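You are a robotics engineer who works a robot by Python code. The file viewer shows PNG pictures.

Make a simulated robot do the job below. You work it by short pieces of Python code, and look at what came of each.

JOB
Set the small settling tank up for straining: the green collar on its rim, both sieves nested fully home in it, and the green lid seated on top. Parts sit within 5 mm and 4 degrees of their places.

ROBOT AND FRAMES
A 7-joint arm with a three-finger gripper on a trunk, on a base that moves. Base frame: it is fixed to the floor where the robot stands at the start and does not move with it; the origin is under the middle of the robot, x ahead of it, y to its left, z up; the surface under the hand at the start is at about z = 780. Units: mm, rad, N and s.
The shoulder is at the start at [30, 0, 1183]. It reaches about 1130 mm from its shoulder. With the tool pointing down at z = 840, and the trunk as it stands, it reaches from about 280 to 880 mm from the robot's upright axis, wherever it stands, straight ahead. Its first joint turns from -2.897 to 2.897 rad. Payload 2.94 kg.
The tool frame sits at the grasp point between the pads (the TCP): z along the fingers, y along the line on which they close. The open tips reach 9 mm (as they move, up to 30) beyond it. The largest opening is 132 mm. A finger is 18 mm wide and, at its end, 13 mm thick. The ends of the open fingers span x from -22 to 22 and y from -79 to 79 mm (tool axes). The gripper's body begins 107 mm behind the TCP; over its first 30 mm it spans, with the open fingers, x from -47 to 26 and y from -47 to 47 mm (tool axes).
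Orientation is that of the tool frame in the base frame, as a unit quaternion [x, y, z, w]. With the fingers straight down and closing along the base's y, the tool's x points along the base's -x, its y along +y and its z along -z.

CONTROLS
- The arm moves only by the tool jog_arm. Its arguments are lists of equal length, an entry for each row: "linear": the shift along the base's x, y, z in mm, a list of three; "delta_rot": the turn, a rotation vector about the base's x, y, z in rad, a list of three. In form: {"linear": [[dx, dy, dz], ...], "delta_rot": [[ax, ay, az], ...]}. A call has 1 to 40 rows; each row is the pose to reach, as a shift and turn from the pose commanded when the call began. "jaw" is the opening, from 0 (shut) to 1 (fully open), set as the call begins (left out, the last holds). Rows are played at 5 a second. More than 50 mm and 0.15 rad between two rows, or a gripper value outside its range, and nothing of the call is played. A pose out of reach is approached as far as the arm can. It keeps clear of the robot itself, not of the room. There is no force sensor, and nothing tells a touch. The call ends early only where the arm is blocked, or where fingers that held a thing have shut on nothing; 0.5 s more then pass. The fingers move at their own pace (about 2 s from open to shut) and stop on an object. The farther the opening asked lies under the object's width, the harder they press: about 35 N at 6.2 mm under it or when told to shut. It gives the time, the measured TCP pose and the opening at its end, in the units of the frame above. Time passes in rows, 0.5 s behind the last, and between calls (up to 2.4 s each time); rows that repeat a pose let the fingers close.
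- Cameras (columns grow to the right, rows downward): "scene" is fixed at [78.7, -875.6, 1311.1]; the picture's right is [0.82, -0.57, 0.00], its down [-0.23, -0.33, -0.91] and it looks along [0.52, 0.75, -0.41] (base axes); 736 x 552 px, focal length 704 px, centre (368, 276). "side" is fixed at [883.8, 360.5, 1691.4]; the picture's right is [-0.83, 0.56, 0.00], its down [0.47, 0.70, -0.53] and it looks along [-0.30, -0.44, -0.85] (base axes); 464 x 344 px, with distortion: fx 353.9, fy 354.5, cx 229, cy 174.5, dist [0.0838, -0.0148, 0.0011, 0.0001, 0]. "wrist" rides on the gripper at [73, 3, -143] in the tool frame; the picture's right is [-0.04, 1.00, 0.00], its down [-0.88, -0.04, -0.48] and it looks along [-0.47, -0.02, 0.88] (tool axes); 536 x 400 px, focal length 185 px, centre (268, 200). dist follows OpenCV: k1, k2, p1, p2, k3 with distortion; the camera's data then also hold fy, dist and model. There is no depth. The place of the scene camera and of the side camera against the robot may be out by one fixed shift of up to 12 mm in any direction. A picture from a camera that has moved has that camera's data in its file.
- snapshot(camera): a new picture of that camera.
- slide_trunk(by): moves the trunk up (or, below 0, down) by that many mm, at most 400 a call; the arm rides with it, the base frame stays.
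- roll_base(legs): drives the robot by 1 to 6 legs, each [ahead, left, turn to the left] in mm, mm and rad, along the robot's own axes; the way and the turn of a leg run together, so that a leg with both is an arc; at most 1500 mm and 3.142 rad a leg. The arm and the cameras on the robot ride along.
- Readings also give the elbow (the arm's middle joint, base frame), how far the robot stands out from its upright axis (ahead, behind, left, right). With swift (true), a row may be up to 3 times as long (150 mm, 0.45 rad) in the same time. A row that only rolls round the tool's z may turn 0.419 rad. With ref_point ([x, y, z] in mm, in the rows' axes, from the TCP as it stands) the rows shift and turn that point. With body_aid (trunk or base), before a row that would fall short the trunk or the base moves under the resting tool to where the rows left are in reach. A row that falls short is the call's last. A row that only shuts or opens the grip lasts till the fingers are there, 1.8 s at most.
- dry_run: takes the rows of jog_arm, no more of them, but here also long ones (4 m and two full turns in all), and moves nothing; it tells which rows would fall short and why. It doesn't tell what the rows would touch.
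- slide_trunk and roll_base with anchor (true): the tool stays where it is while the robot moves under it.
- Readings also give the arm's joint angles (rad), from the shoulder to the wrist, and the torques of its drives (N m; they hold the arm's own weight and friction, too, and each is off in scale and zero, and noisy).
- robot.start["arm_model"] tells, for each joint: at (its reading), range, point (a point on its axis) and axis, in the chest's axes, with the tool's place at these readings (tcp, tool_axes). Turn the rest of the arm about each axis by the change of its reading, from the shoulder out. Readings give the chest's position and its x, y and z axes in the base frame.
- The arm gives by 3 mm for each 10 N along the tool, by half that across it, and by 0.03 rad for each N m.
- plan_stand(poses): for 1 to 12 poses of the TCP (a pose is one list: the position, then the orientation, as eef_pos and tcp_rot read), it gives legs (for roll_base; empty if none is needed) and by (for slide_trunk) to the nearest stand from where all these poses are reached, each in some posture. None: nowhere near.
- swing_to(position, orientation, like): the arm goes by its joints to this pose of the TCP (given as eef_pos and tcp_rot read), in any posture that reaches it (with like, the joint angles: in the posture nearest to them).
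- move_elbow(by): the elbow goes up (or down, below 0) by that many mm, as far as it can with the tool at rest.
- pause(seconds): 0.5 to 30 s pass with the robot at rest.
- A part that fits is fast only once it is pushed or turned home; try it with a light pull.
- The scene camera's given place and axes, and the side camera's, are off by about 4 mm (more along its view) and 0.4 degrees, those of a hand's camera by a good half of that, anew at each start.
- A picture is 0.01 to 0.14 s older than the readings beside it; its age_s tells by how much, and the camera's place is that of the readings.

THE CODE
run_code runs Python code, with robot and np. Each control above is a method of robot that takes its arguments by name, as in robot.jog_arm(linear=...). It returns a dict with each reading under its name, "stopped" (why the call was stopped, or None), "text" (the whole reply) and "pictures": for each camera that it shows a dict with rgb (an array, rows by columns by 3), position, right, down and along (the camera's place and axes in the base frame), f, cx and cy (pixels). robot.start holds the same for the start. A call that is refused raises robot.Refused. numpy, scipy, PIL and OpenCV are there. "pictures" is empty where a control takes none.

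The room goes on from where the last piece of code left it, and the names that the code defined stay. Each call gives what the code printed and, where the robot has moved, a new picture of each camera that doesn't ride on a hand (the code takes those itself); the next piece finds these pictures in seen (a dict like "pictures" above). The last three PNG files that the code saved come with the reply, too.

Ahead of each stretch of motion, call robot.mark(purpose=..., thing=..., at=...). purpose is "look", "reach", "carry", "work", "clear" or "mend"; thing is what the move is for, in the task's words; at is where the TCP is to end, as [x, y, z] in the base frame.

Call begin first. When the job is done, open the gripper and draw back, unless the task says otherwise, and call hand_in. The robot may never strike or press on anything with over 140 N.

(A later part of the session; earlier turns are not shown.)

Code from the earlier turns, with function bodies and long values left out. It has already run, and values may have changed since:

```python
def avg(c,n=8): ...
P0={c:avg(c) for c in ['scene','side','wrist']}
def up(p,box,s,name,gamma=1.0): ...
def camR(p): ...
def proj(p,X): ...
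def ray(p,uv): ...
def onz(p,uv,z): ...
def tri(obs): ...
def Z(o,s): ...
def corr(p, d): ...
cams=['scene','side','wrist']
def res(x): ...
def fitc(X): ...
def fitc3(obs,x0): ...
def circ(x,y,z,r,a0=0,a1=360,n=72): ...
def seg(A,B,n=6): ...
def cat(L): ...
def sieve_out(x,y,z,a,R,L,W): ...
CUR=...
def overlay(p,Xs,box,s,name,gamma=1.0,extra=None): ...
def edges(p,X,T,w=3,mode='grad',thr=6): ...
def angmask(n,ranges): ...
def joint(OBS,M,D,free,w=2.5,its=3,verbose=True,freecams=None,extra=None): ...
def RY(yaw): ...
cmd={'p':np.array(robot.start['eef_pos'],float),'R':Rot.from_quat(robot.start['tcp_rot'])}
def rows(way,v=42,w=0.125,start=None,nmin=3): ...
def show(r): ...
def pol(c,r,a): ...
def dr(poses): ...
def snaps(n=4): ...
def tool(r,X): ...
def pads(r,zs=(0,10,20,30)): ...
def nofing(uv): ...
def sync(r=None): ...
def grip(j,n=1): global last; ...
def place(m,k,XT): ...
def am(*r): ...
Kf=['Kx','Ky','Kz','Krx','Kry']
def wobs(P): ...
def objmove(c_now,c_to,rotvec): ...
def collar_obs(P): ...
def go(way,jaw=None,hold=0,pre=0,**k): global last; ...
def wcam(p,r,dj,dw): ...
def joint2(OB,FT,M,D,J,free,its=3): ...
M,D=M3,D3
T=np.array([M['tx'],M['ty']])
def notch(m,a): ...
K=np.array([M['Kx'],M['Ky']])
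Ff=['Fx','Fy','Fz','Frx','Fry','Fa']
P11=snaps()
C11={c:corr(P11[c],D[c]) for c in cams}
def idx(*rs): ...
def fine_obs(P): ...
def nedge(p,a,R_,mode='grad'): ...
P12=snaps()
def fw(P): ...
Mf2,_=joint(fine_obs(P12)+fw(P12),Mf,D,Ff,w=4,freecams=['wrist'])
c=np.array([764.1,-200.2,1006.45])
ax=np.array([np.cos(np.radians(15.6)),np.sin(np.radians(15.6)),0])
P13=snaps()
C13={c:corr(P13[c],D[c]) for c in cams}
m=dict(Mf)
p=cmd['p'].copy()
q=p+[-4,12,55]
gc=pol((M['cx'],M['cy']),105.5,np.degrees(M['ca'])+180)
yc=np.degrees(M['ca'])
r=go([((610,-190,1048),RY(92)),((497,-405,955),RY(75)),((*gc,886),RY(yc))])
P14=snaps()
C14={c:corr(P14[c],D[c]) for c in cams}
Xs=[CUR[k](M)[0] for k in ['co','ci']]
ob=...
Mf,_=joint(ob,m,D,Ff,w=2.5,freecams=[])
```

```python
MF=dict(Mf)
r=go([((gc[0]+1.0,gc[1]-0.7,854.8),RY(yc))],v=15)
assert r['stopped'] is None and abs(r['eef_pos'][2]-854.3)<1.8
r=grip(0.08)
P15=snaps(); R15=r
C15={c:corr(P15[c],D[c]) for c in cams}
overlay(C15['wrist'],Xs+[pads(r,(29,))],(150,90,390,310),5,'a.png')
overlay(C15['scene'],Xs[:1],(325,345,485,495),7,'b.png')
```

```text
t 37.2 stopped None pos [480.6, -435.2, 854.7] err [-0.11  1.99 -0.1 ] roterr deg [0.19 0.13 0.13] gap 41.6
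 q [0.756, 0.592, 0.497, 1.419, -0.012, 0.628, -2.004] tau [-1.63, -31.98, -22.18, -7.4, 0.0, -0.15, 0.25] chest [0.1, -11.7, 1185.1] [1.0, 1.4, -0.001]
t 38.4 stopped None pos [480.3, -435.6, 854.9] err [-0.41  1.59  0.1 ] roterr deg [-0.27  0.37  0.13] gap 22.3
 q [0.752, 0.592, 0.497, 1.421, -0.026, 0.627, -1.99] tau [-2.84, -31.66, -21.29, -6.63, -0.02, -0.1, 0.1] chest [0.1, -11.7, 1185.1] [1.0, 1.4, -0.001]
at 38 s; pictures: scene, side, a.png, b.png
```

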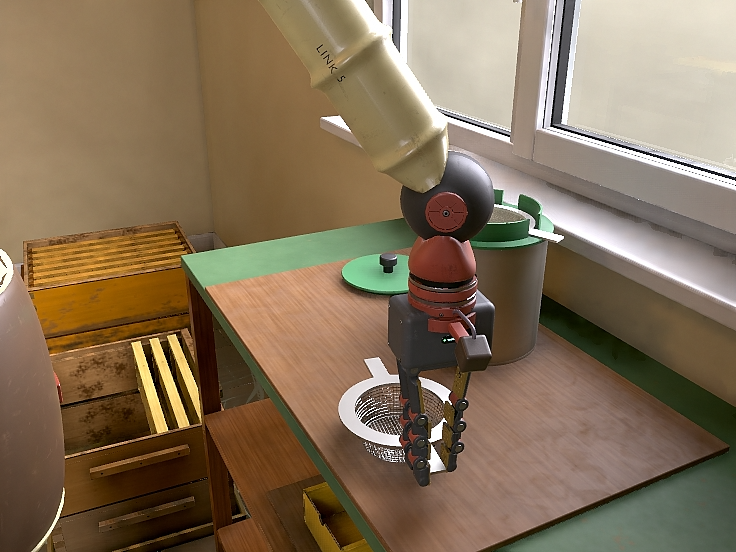

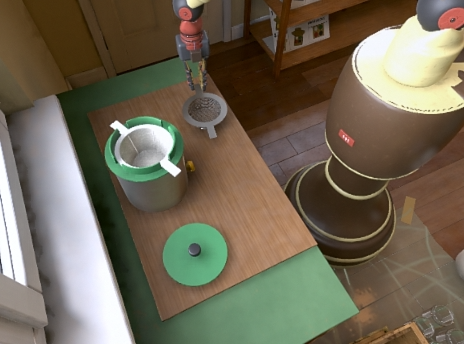

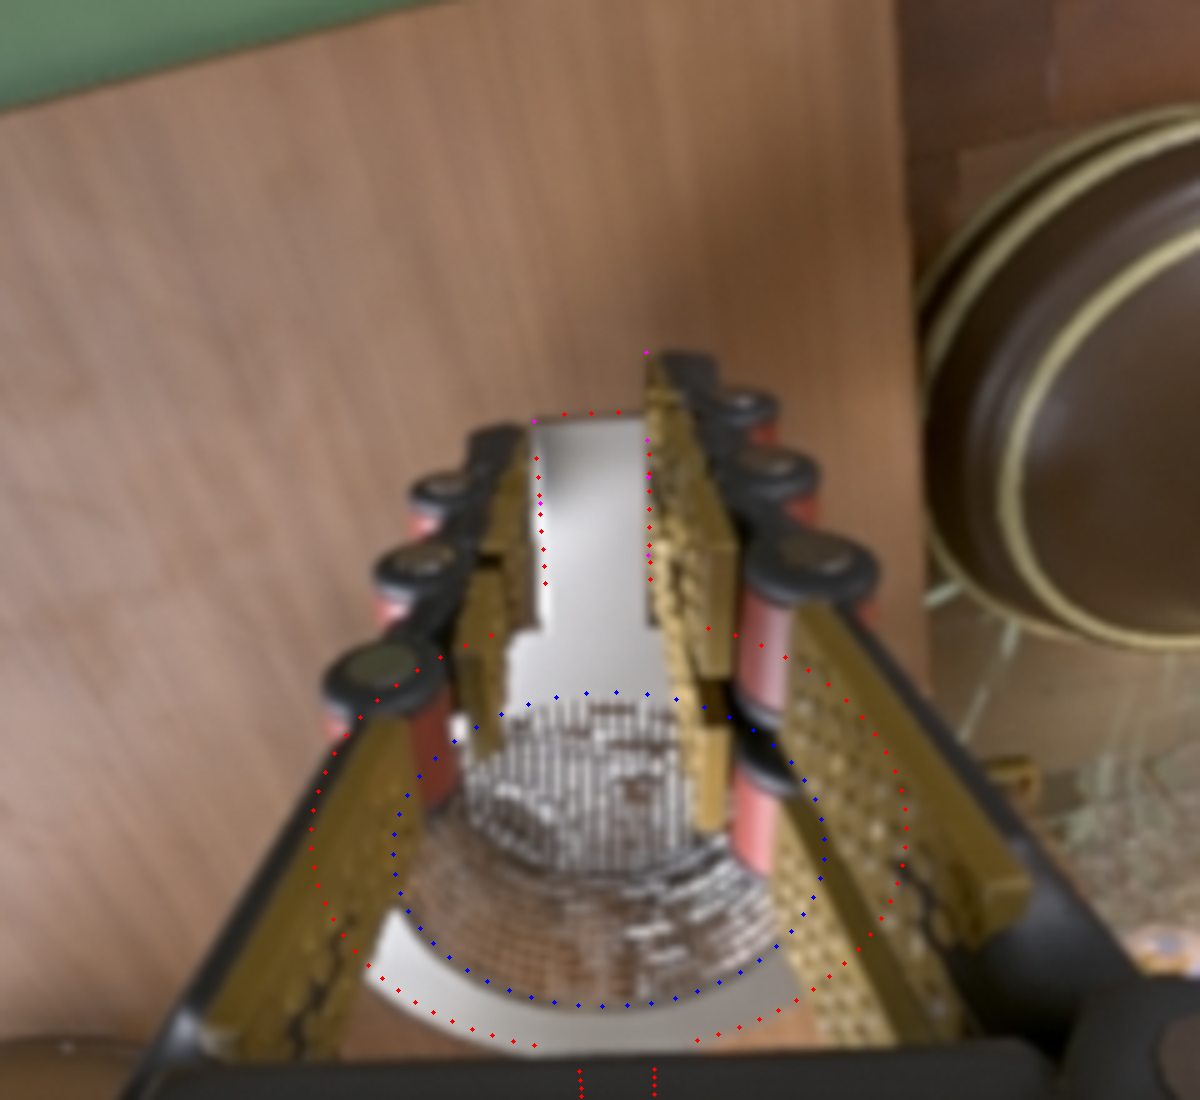

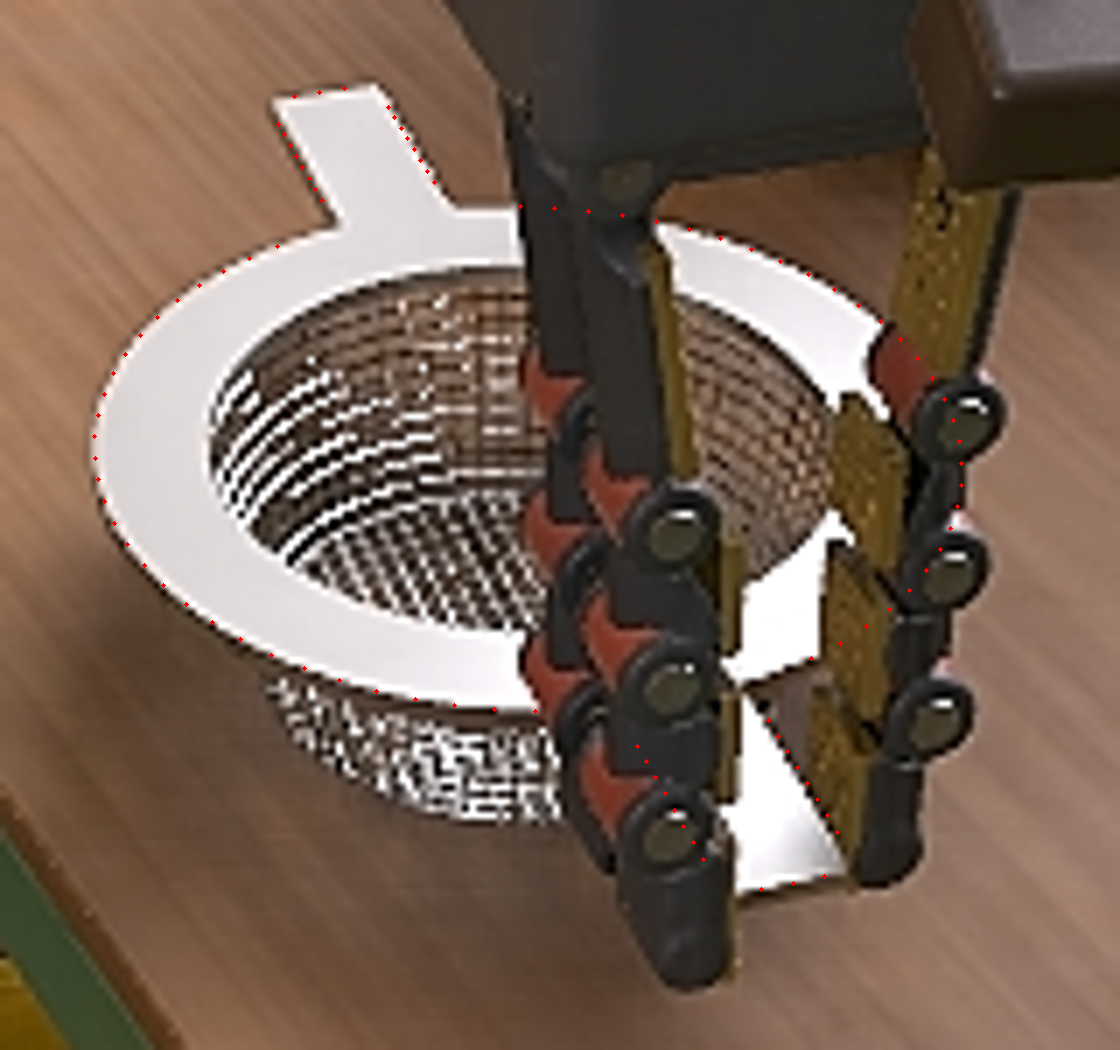

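```python
e=pol(K,105,195.6)
robot.mark(purpose='carry',thing='coarse sieve',at=[float(e[0]),float(e[1]),1003.])
sync()
c=np.array([M['cx'],M['cy'],M['cz']]); d=K-c[:2]; rv=np.array([0,0,np.radians(15.7)-M['ca']])
way=[objmove(c,[*(c[:2]+d*f),z],rv*g_) for f,z,g_ in [(0,870,0),(.08,990,.25),(.3,1062,.55),(.65,1076,.85),(.95,1060,1),(1,1035,1),(1,1010,1)]]
r=go(way,v=35)
P16=snaps(); R16=r
C16={c:corr(P16[c],D[c]) for c in cams}
CUR['Go']=lambda m:place(m,'G',sieve_out(0,0,0,m['Ga'],m['cRo'],m['cL'],m['cW']))
CUR['Gi']=lambda m:place(m,'G',circ(0,0,0,m['cRi']))
Gf=['Gx','Gy','Gz','Grx','Gry','Ga']
m=dict(MF); m.update(Gx=K[0],Gy=K[1],Gz=1010.,Grx=0.,Gry=0.,Ga=np.radians(15.7))
Xk=[CUR['Go'](m)[0],CUR['Gi'](m)[0],CUR['Ko'](M)[0]]
overlay(C16['wrist'],Xk,(150,90,390,310),5,'a.png')
overlay(C16['scene'],Xk[:2],(400,140,580,280),7,'b.png')
overlay(C16['side'],Xk[:2],(90,95,200,195),9,'c.png')
```

```text
t 42.2 stopped None pos [664.6, -228.0, 1030.7] err [ 1.21  0.4  -0.34] roterr deg [ 0.02 -0.06  0.05] gap 22.3
 q [0.332, 0.508, 0.342, 1.307, -0.007, 0.988, -0.602] tau [-1.84, -33.35, -24.25, -10.62, 0.2, -0.29, 0.03] chest [0.9, -9.8, 1183.8] [1.0, 1.4, -0.001]
at 42 s; pictures: scene, side, a.png, b.png, c.png
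```

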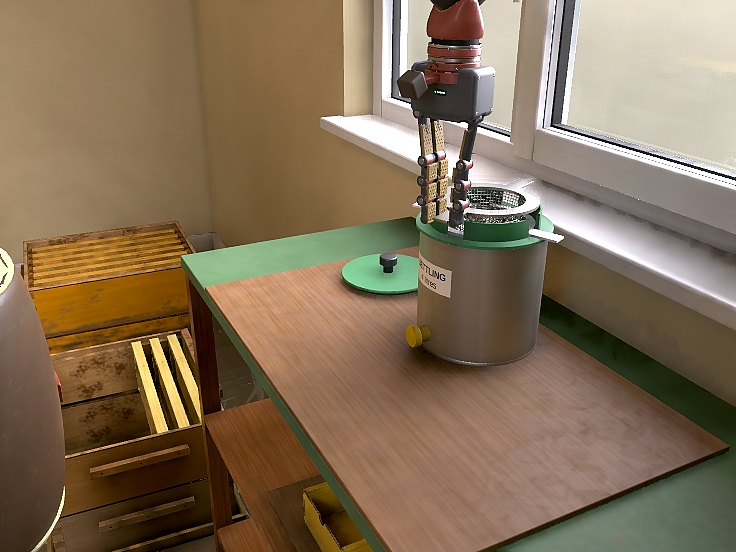

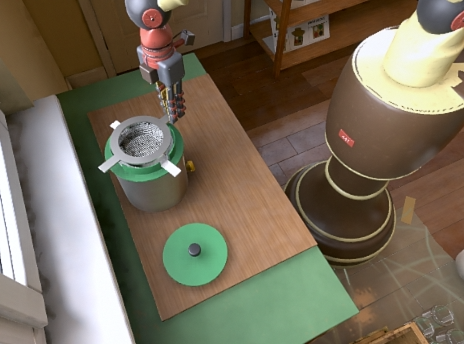

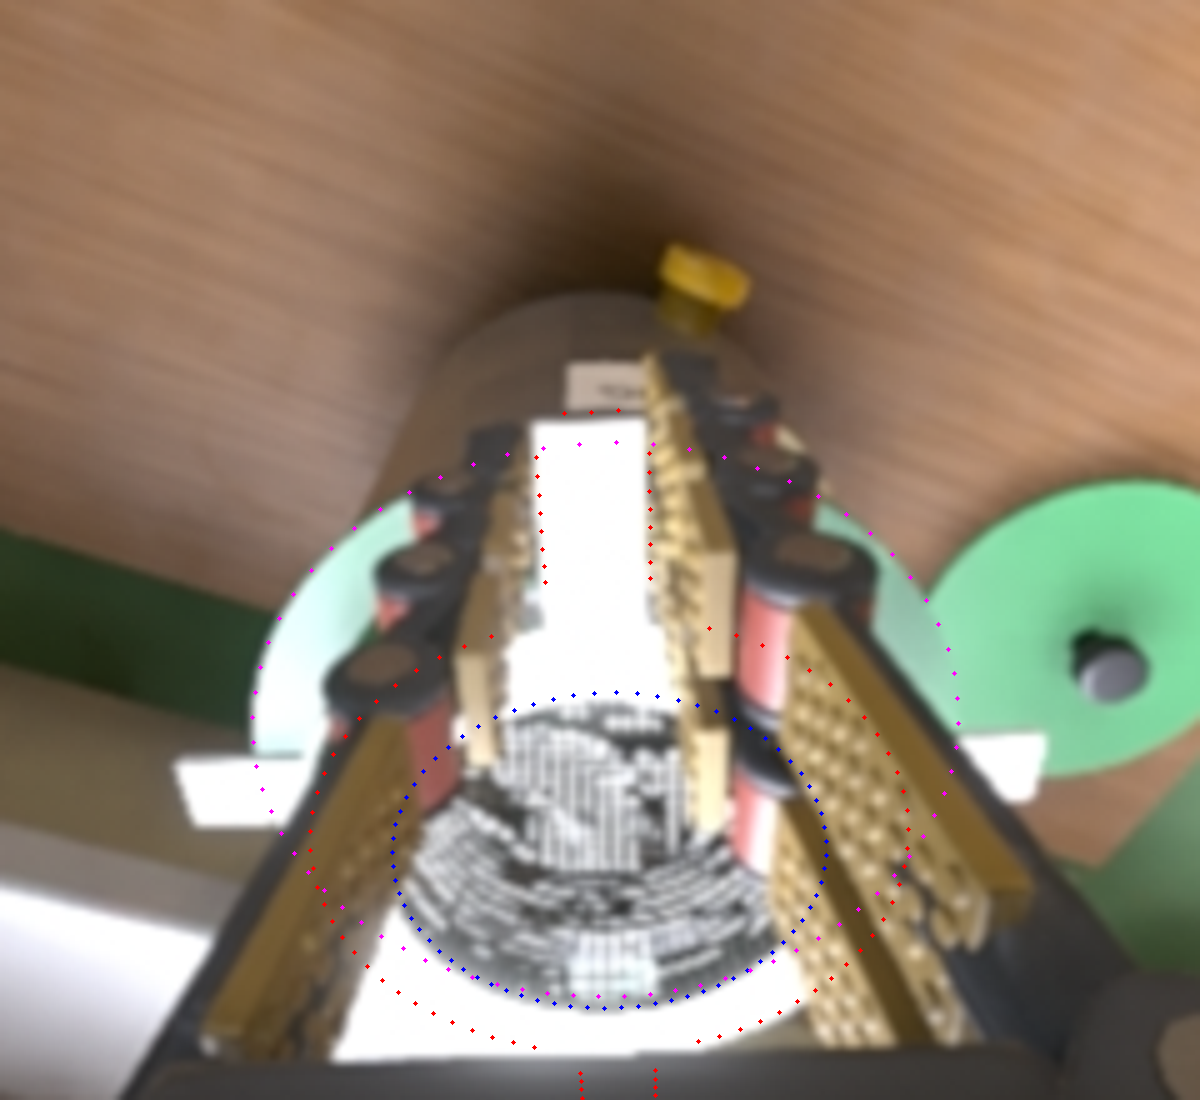

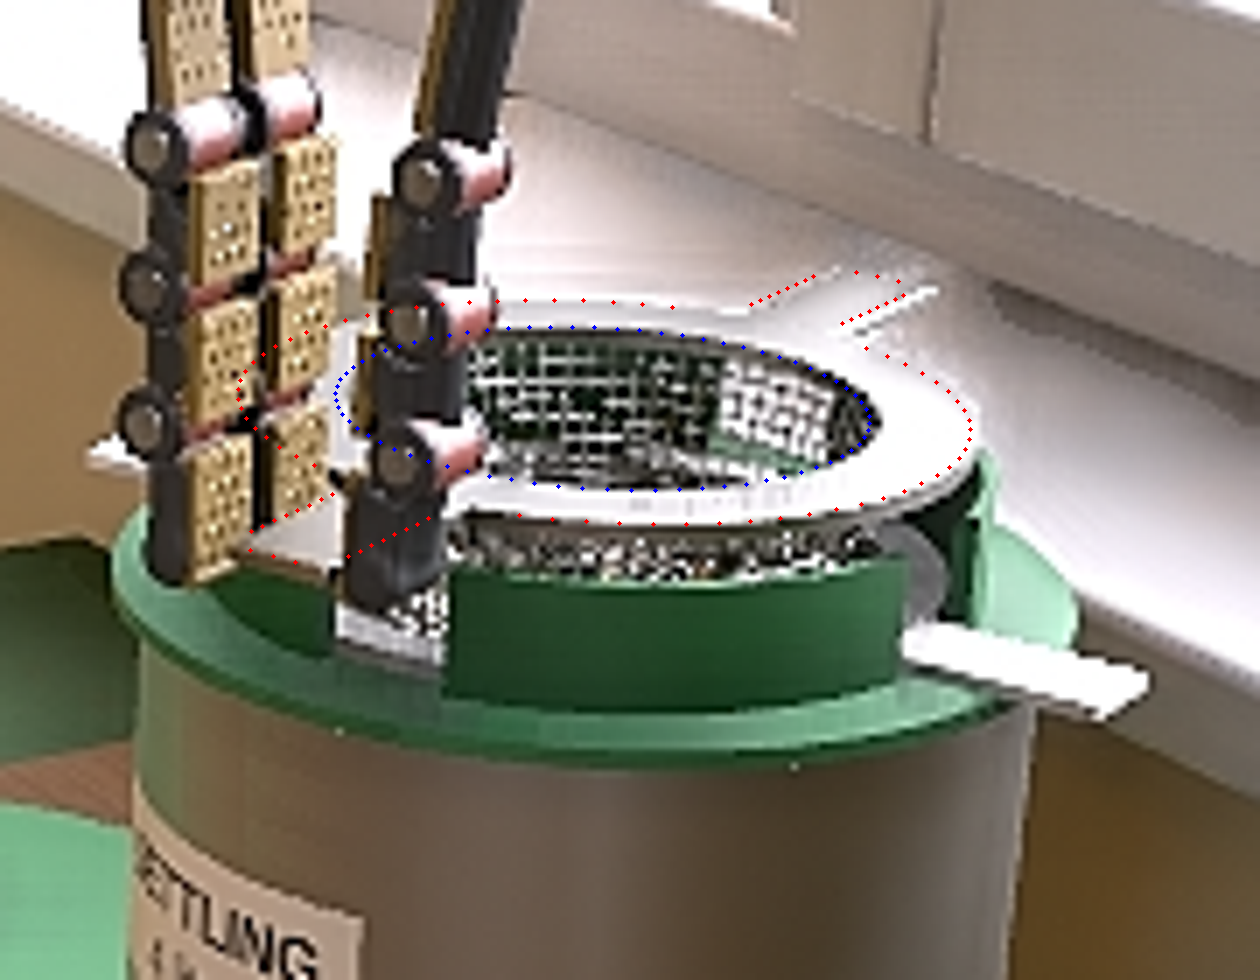

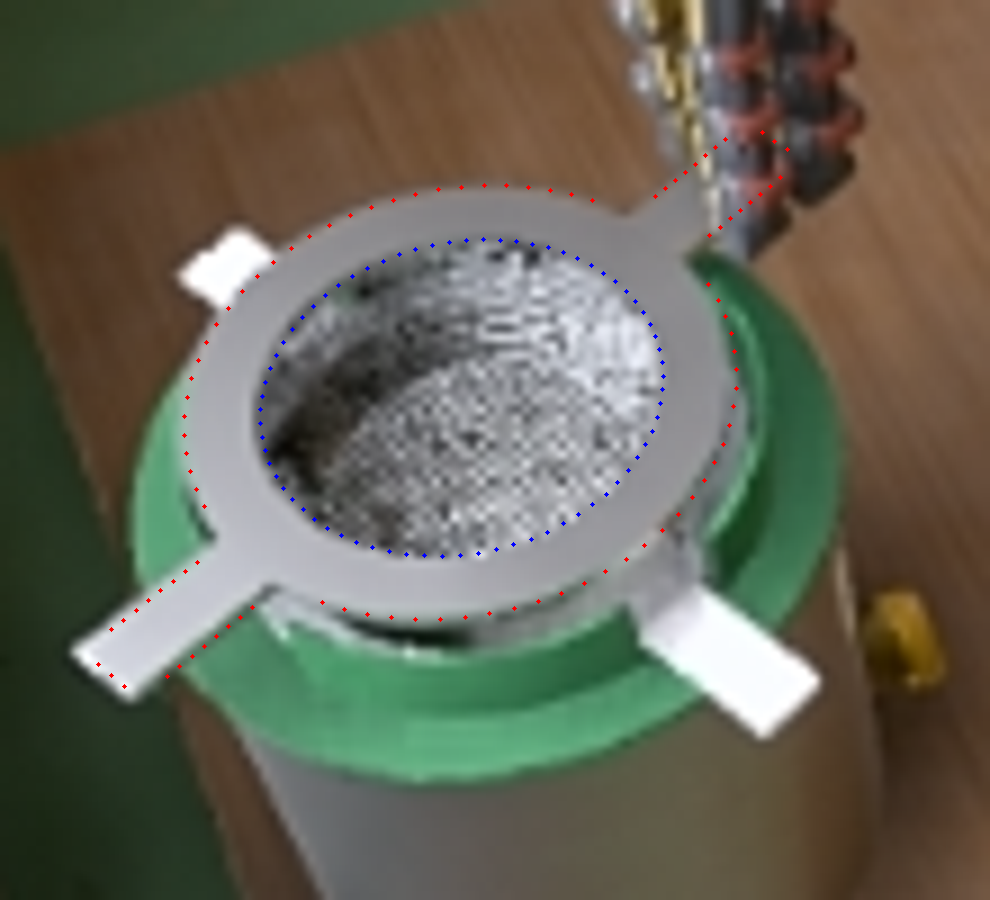

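```python
# Go layout: 0-29 arc 32..180 deg, 30-48 far tab (16 deg), 49-78 arc 212..360, 79-97 gripped tab
def co_obs(P):
    return [('scene',P['scene'],'Go','-',idx((50,66),(87,95))),('scene',P['scene'],'Gi','+',am((200,10),(35,75))),
     ('side',P['side'],'Go','-',idx((2,11),(19,49),(49,61),(68,79))),('side',P['side'],'Gi','+',am((220,50)))]
Mg,_=joint(co_obs(P16),m,D,Gf,w=2.5,freecams=[]); print(np.degrees([Mg['Grx'],Mg['Gry'],Mg['Ga']]),K)
Xk=[CUR['Go'](Mg)[0],CUR['Gi'](Mg)[0]]
overlay(C16['scene'],Xk[:2],(400,160,580,260),7,'b.png')
overlay(C16['side'],Xk[:2],(90,95,200,195),9,'c.png')
```

```text
scene Go 17 med 0.15 bias 0.05
scene Gi 42 med 0.10 bias -0.00
side Go 60 med 0.12 bias 0.02
side Gi 37 med 0.23 bias -0.06
{'Gx': (765.579, 0.27), 'Gy': (-200.965, 0.26), 'Gz': (1009.962, 0.17), 'Grx': (-0.002, 0.0), 'Gry': (-0.002, 0.0), 'Ga': (0.266, 0.01)}
[-0.11 -0.12 15.26] [ 763.89 -199.86]
at 42 s; pictures: b.png, c.png
```

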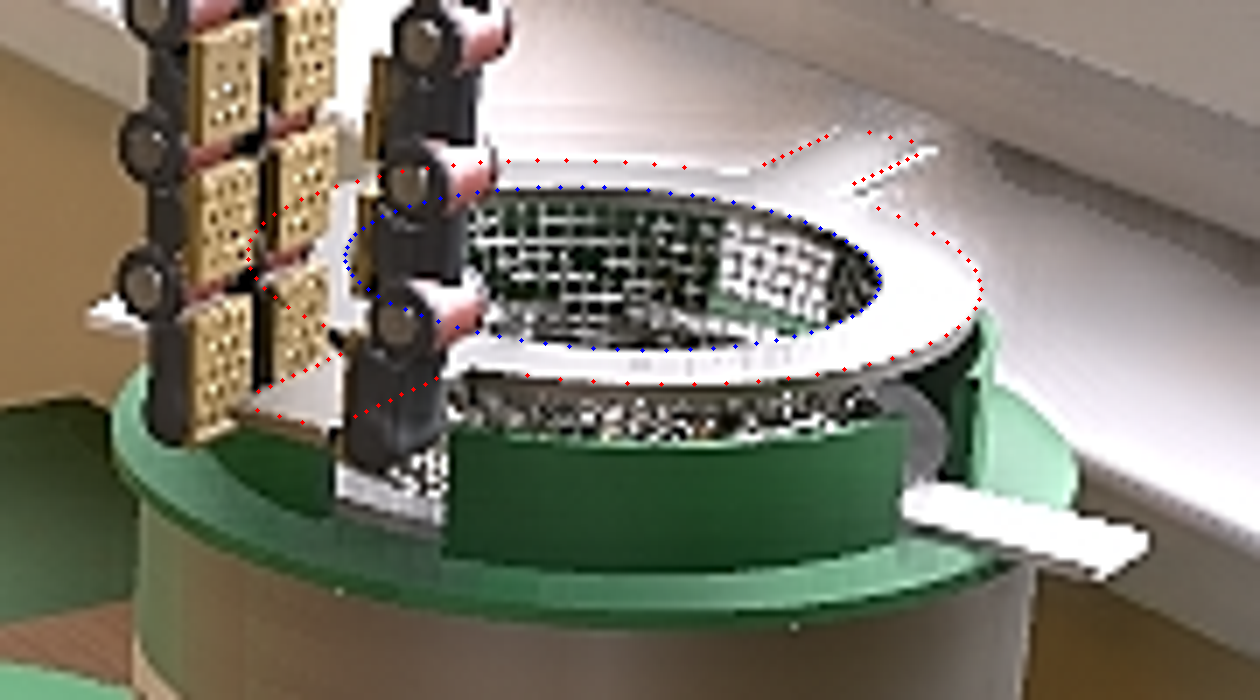

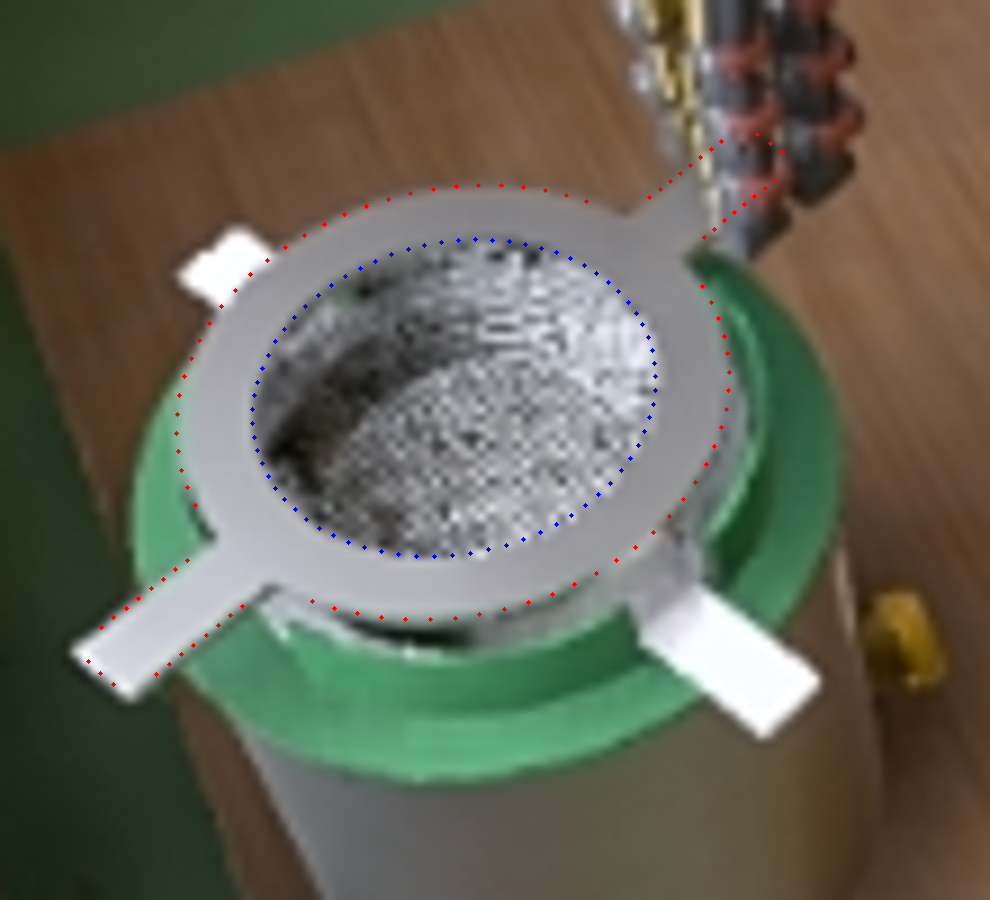

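```python
sync()
c=np.array([Mg['Gx'],Mg['Gy'],Mg['Gz']]); ax=np.array([np.cos(np.radians(105.6)),np.sin(np.radians(105.6)),0]); rz=np.radians([0,0,.4])
k2=K+[.2,-.1]
r=go([objmove(c,[*k2,1005.5],rz),objmove(c,[*k2,994.],rz),objmove(c,[*k2,981.7],rz+ax*np.radians(.6))],v=6)
P17=snaps(); R17=r
C17={c:corr(P17[c],D[c]) for c in cams}
m=dict(Mg); m.update(Gx=K[0],Gy=K[1],Gz=982.,Ga=np.radians(15.6))
def co_obs2(P):
    return [('scene',P['scene'],'Go','-',idx((2,9),(70,79),(87,95))),('scene',P['scene'],'Gi','+',am((320,75))),
     ('side',P['side'],'Go','-',idx((19,49),(49,61),(68,79))),('side',P['side'],'Gi','+',am((220,30)))]
Mg,_=joint(co_obs2(P17),m,D,Gf,w=2.5,freecams=[]); print(np.degrees([Mg['Grx'],Mg['Gry'],Mg['Ga']]),K)
Xk=[CUR['Go'](Mg)[0],CUR['Ko'](M)[0]]
up(P17['wrist'],(150,90,390,310),5,'a.png')
overlay(C17['scene'],Xk[:2],(400,160,580,270),7,'b.png')
overlay(C17['side'],Xk[:2],(90,95,200,195),9,'c.png')
```

```text
t 44.1 stopped None pos [664.4, -229.0, 1003.3] err [ 0.88 -1.36 -0.23] roterr deg [ 0.01 -0.37 -0.53] gap 22.3
 q [0.332, 0.532, 0.361, 1.309, -0.014, 0.948, -0.599] tau [-1.95, -30.82, -23.42, -11.07, -0.17, 0.19, 0.1] chest [0.8, -9.8, 1183.9] [1.0, 1.4, -0.001]
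scene Go 19 med 0.12 bias 0.07
scene Gi 23 med 0.13 bias 0.05
side Go 44 med 0.06 bias 0.05
side Gi 34 med 0.10 bias 0.03
{'Gx': (764.323, 0.3), 'Gy': (-201.549, 0.52), 'Gz': (982.003, 0.25), 'Grx': (-0.004, 0.01), 'Gry': (0.001, 0.0), 'Ga': (0.264, 0.01)}
[-0.22  0.06 15.15] [ 763.89 -199.86]
at 44 s; pictures: scene, side, a.png, b.png, c.png
```

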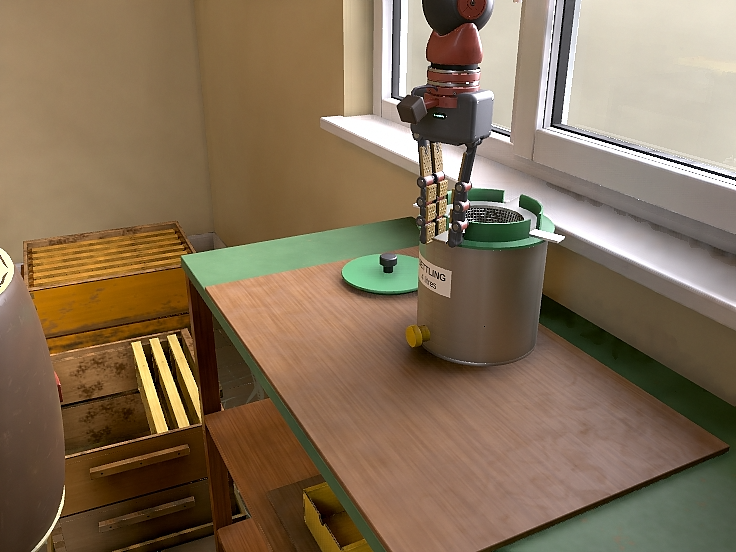

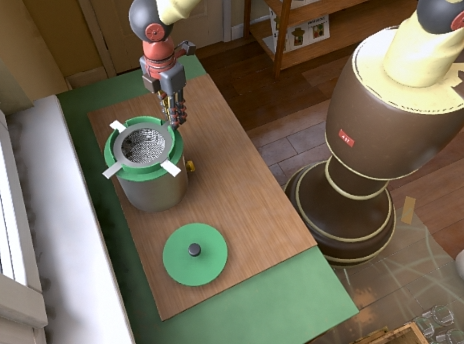

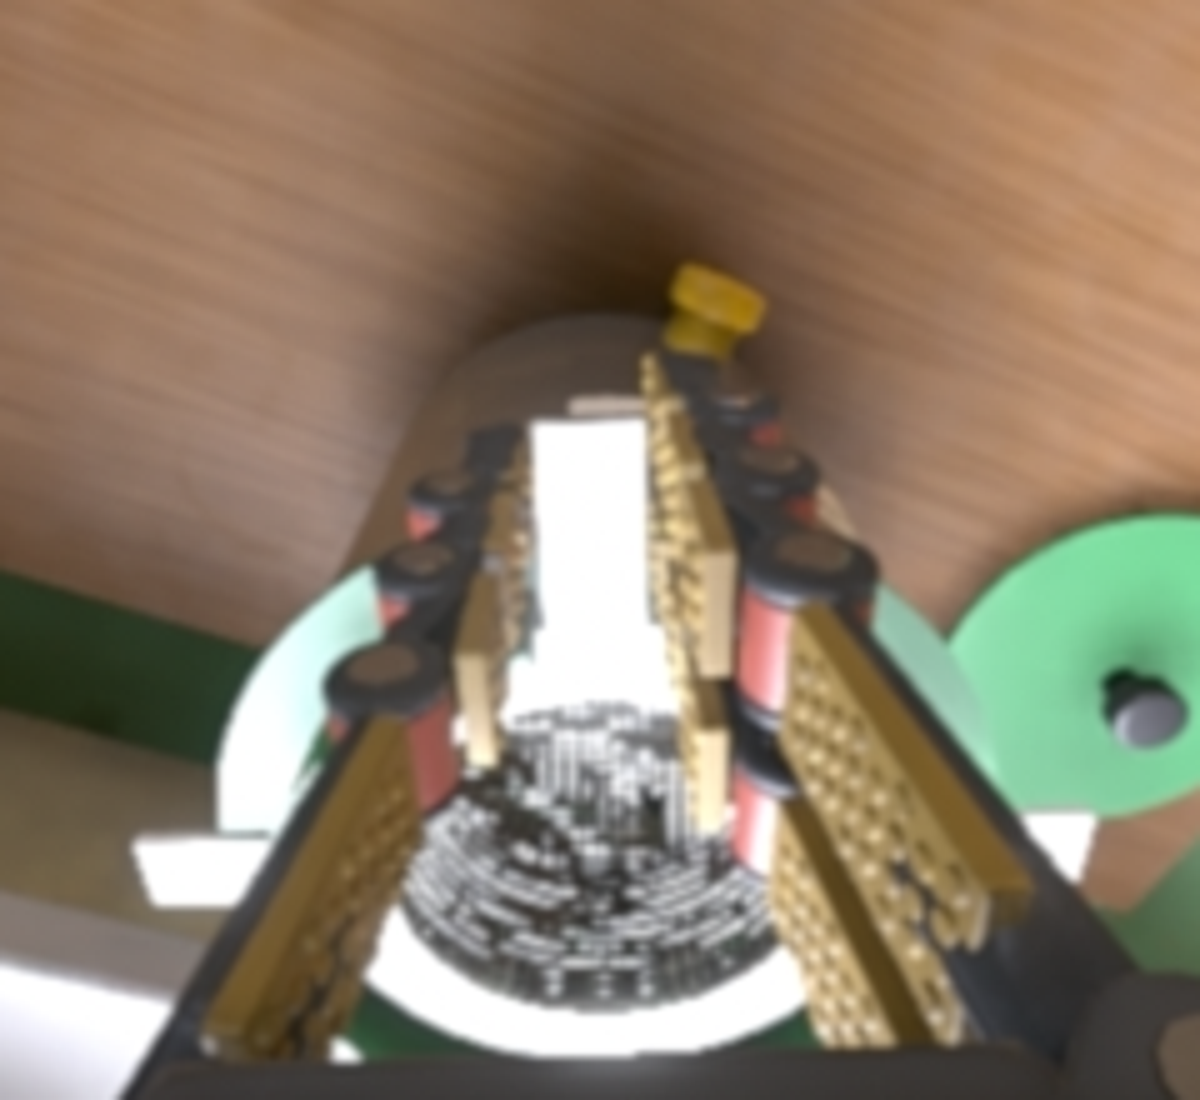

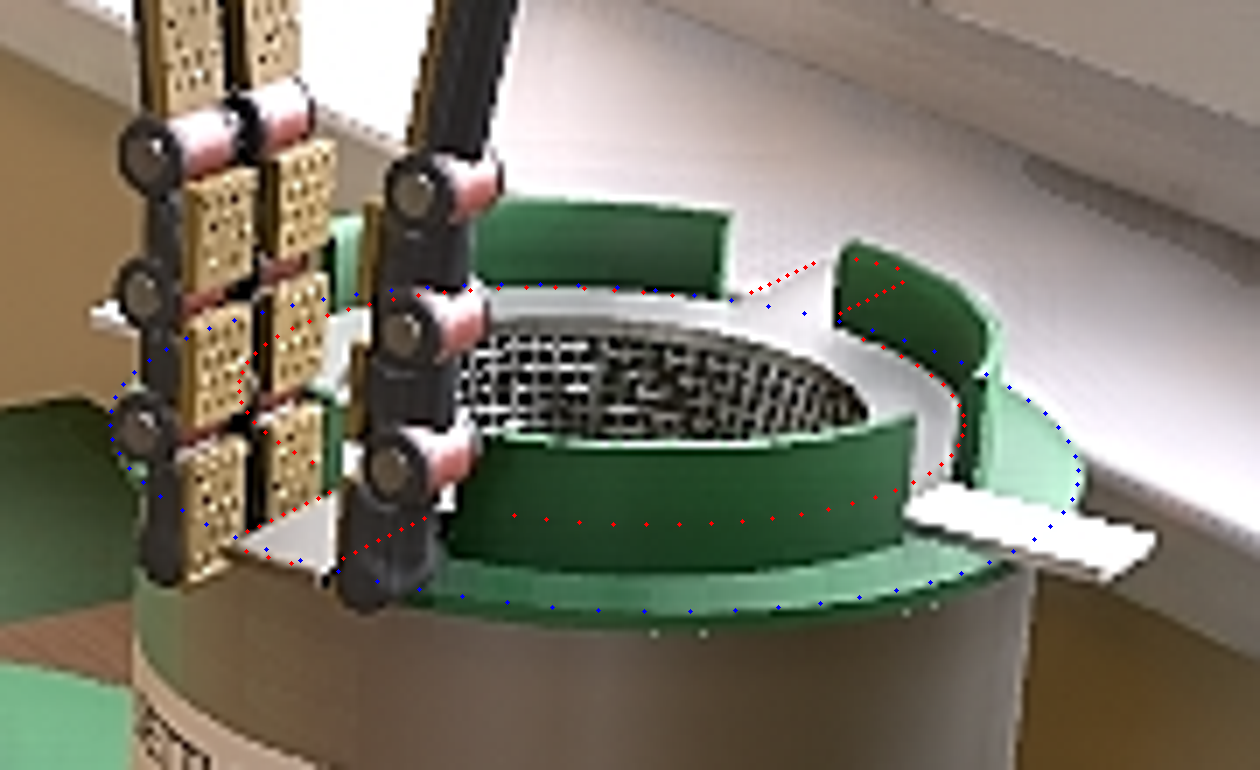

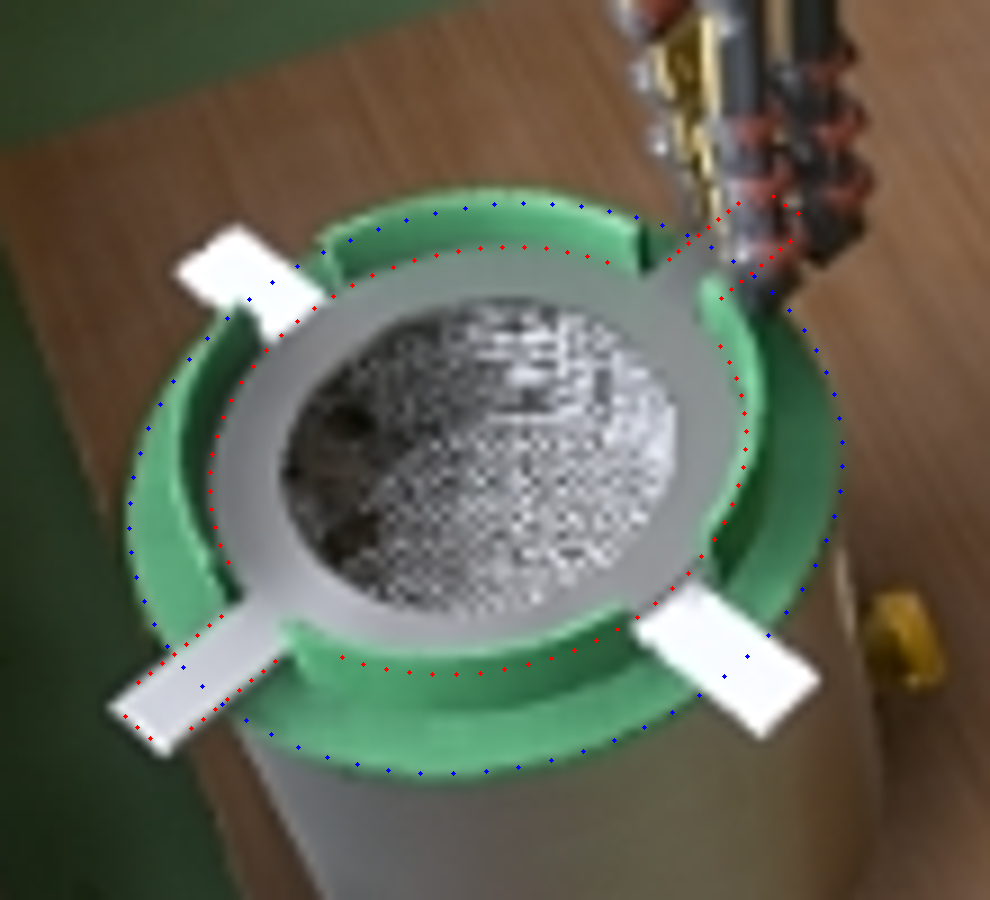

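```python
sync(); p=cmd['p'].copy()
q=p+[-12,-3,55]
robot.mark(purpose='clear',thing='coarse sieve',at=q.tolist())
r=go([(q,cmd['R'])],jaw=0.32,pre=1,v=30)
gl=np.array([M['lx'],M['ly']])
robot.mark(purpose='reach',thing='green lid',at=[float(gl[0]),float(gl[1]),840.])
r=go([((680,-90,1048),RY(15.6)),((765,28,955),RY(15.6)),((*gl,885),RY(15.6))],jaw=0.42)
P18=snaps(); R18=r
C18={c:corr(P18[c],D[c]) for c in cams}
Mk,_=joint(collar_obs(P18),Mg,D,Kf,w=2.5,freecams=[],verbose=False); print('collar',[round(float(Mk[k]),3) for k in Kf],T)
Mk['Gz']=980.
Mg,_=joint(co_obs2(P18),Mk,D,Gf,w=2.5,freecams=[]); print(np.degrees([Mg['Grx'],Mg['Gry'],Mg['Ga']]))
kn=[circ(*gl,833,15,n=24)[0],circ(*gl,820,15,n=24)[0]]
overlay(C18['wrist'],[CUR['lid'](M)[0]]+kn,(150,70,390,290),5,'a.png')
overlay(C18['scene'],[CUR['Go'](Mg)[0],CUR['Ko'](Mg)[0]]+kn,(335,165,575,305),6,'b.png')
dd=np.abs(P18['scene']['rgb'].astype(int)-P0['scene']['rgb']).clip(0,80)*3
up(dd.astype(np.uint8),(390,230,570,380),6,'c.png')
```

```text
t 46.3 stopped None pos [653.0, -231.0, 1058.5] err [0.6 1.  0.2] roterr deg [-0.13  0.1   0.47] gap 42.1
 q [0.34, 0.463, 0.333, 1.328, -0.012, 1.026, -0.618] tau [-3.05, -31.69, -23.25, -10.52, -0.08, 0.01, 0.07] chest [0.5, -9.7, 1183.8] [1.0, 1.4, -0.001]
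t 49.1 stopped None pos [778.4, 45.0, 884.7] err [-1.1  -0.81 -0.3 ] roterr deg [-0.05  0.34  0.27] gap 55.3
 q [-0.072, 0.873, 0.326, 1.019, -0.01, 0.93, -0.197] tau [-1.31, -38.55, -25.37, -10.5, 0.17, -0.15, -0.03] chest [2.1, -7.2, 1183.0] [1.0, 1.4, -0.001]
collar [764.591, -200.803, 973.912, 0.0, -0.0] [ 764.13 -200.02]
scene Go 24 med 0.12 bias -0.03
scene Gi 23 med 0.11 bias -0.01
side Go 45 med 0.10 bias 0.01
side Gi 34 med 0.10 bias 0.01
{'Gx': (764.57, 0.31), 'Gy': (-202.036, 0.35), 'Gz': (981.596, 0.24), 'Grx': (0.004, 0.01), 'Gry': (-0.004, 0.0), 'Ga': (0.281, 0.0)}
[ 0.24 -0.21 16.08]
at 49 s; pictures: scene, side, a.png, b.png, c.png
```

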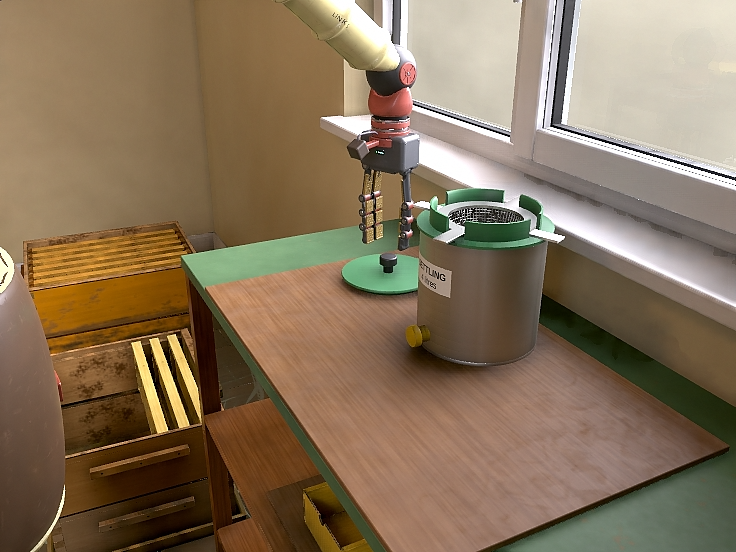

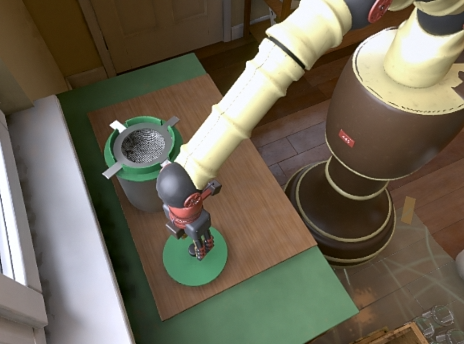

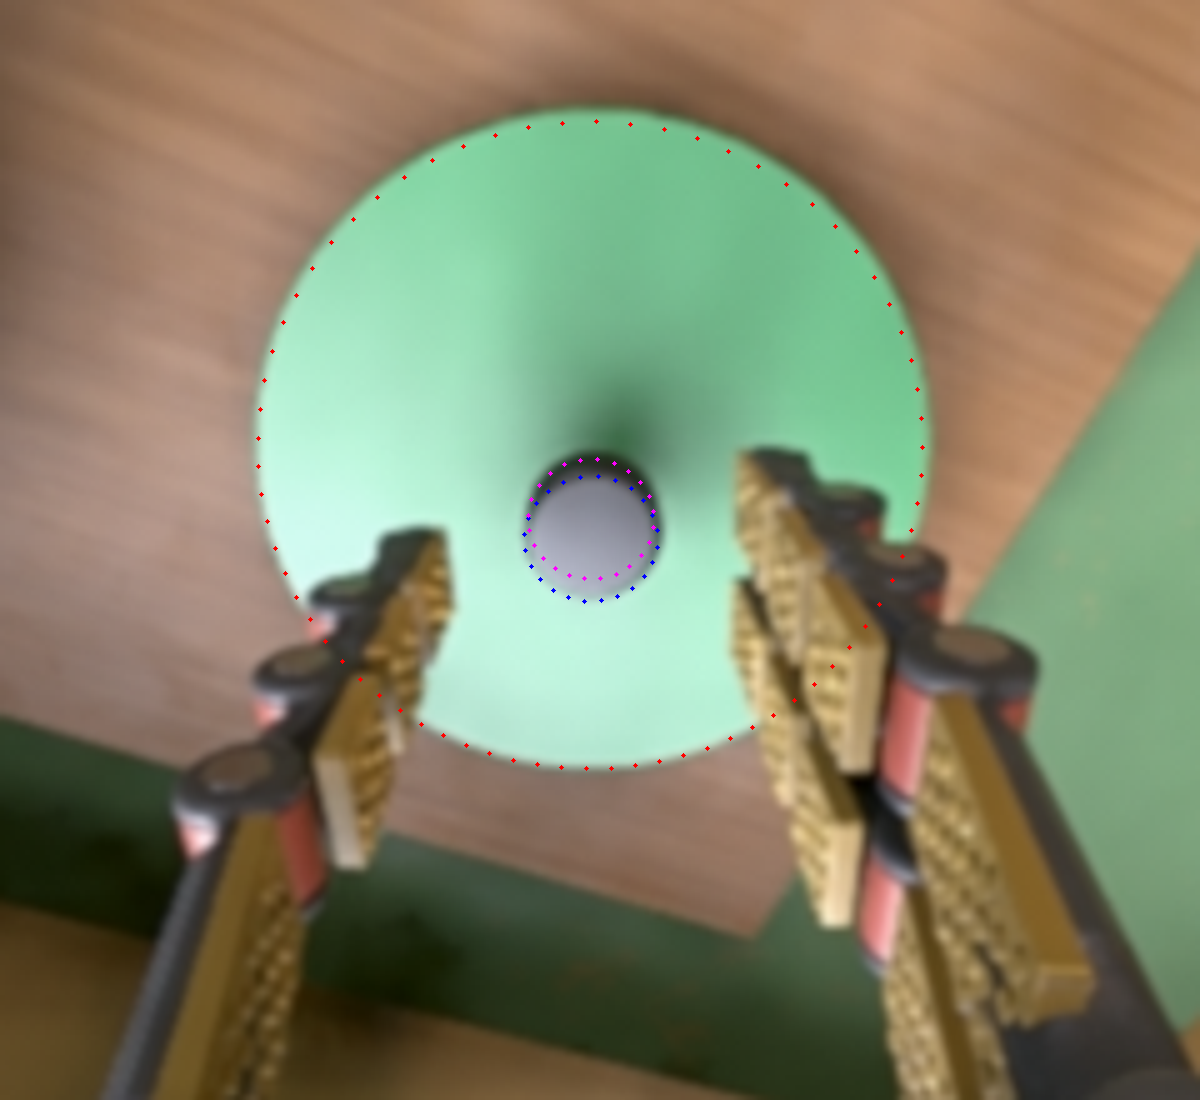

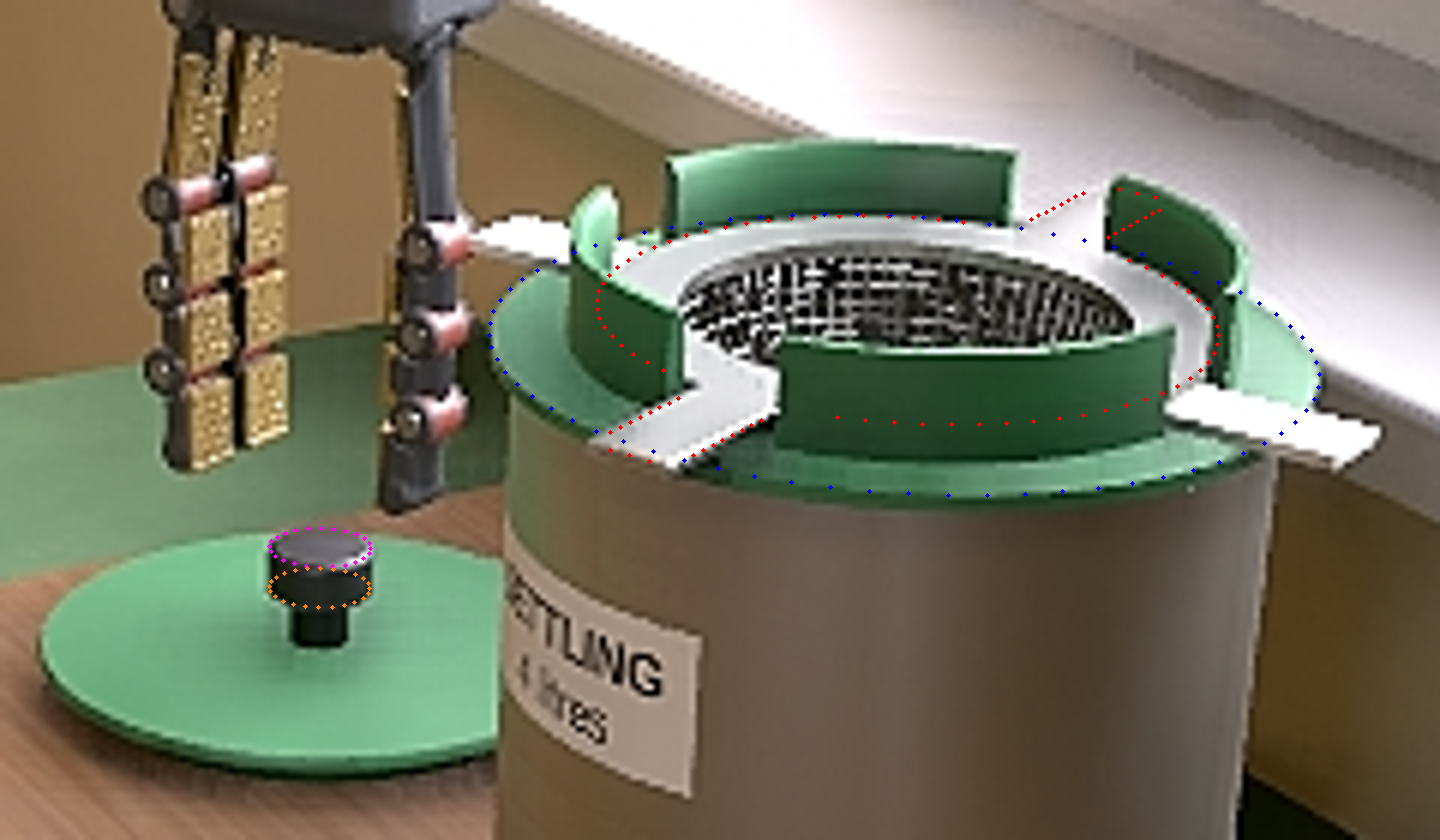

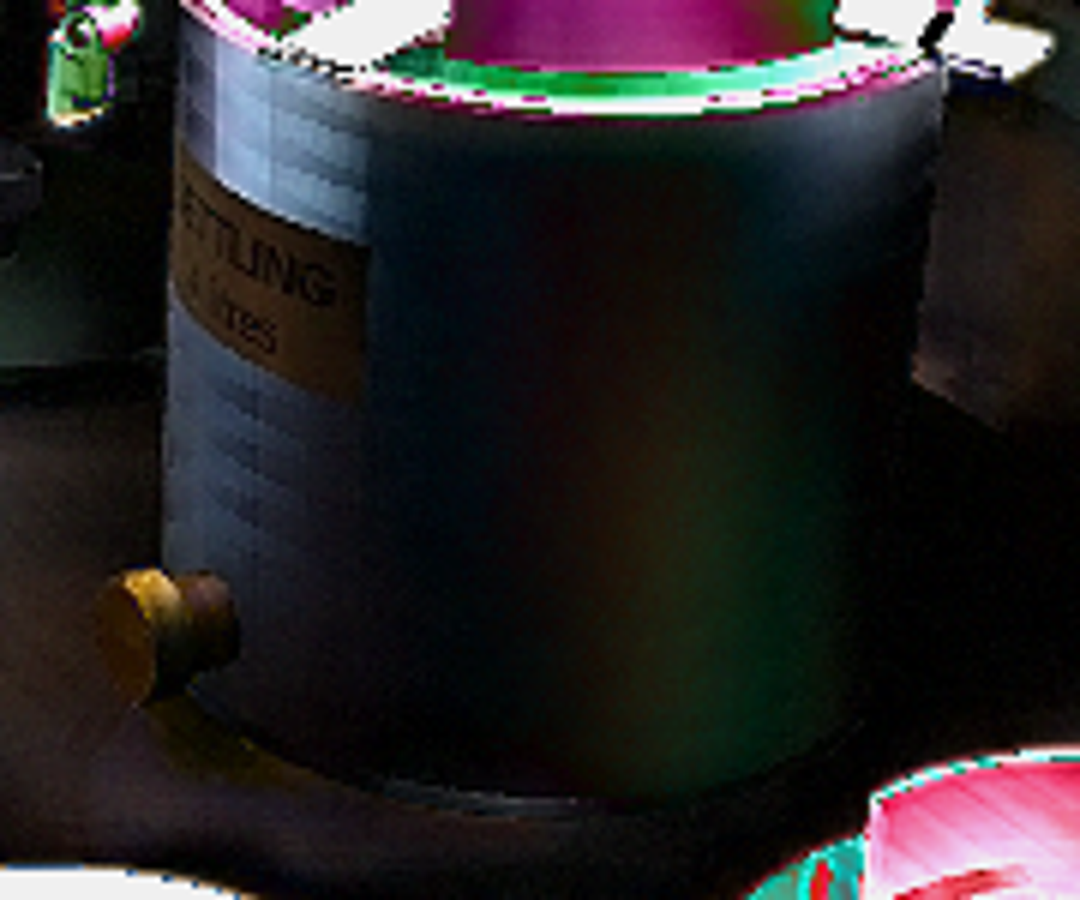

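```python
MG=dict(Mg)
m16,_=joint(co_obs(P16),dict(Mg,Gx=765.6,Gy=-201,Gz=1010.,Ga=.266),D,Gf,w=2,freecams=[],verbose=False)
m12,_=joint(fine_obs(P11),dict(Mg,Fx=761.7,Fy=-199.2,Fz=1011.),D,Ff,w=2,freecams=[],verbose=False)
overlay(C16['scene'],[place(m16,'G',circ(0,0,z,73,200,290,20))[0] for z in (0,-4)],(460,200,550,230),14,'a.png',.7)
overlay(C11['scene'],[place(m12,'F',circ(0,0,z,73,160,270,20))[0] for z in (0,-4)],(440,200,530,230),14,'b.png',.7)
up(P18['scene'],(425,205,570,255),10,'c.png')
```

```text
at 49 s; pictures: a.png, b.png, c.png
```

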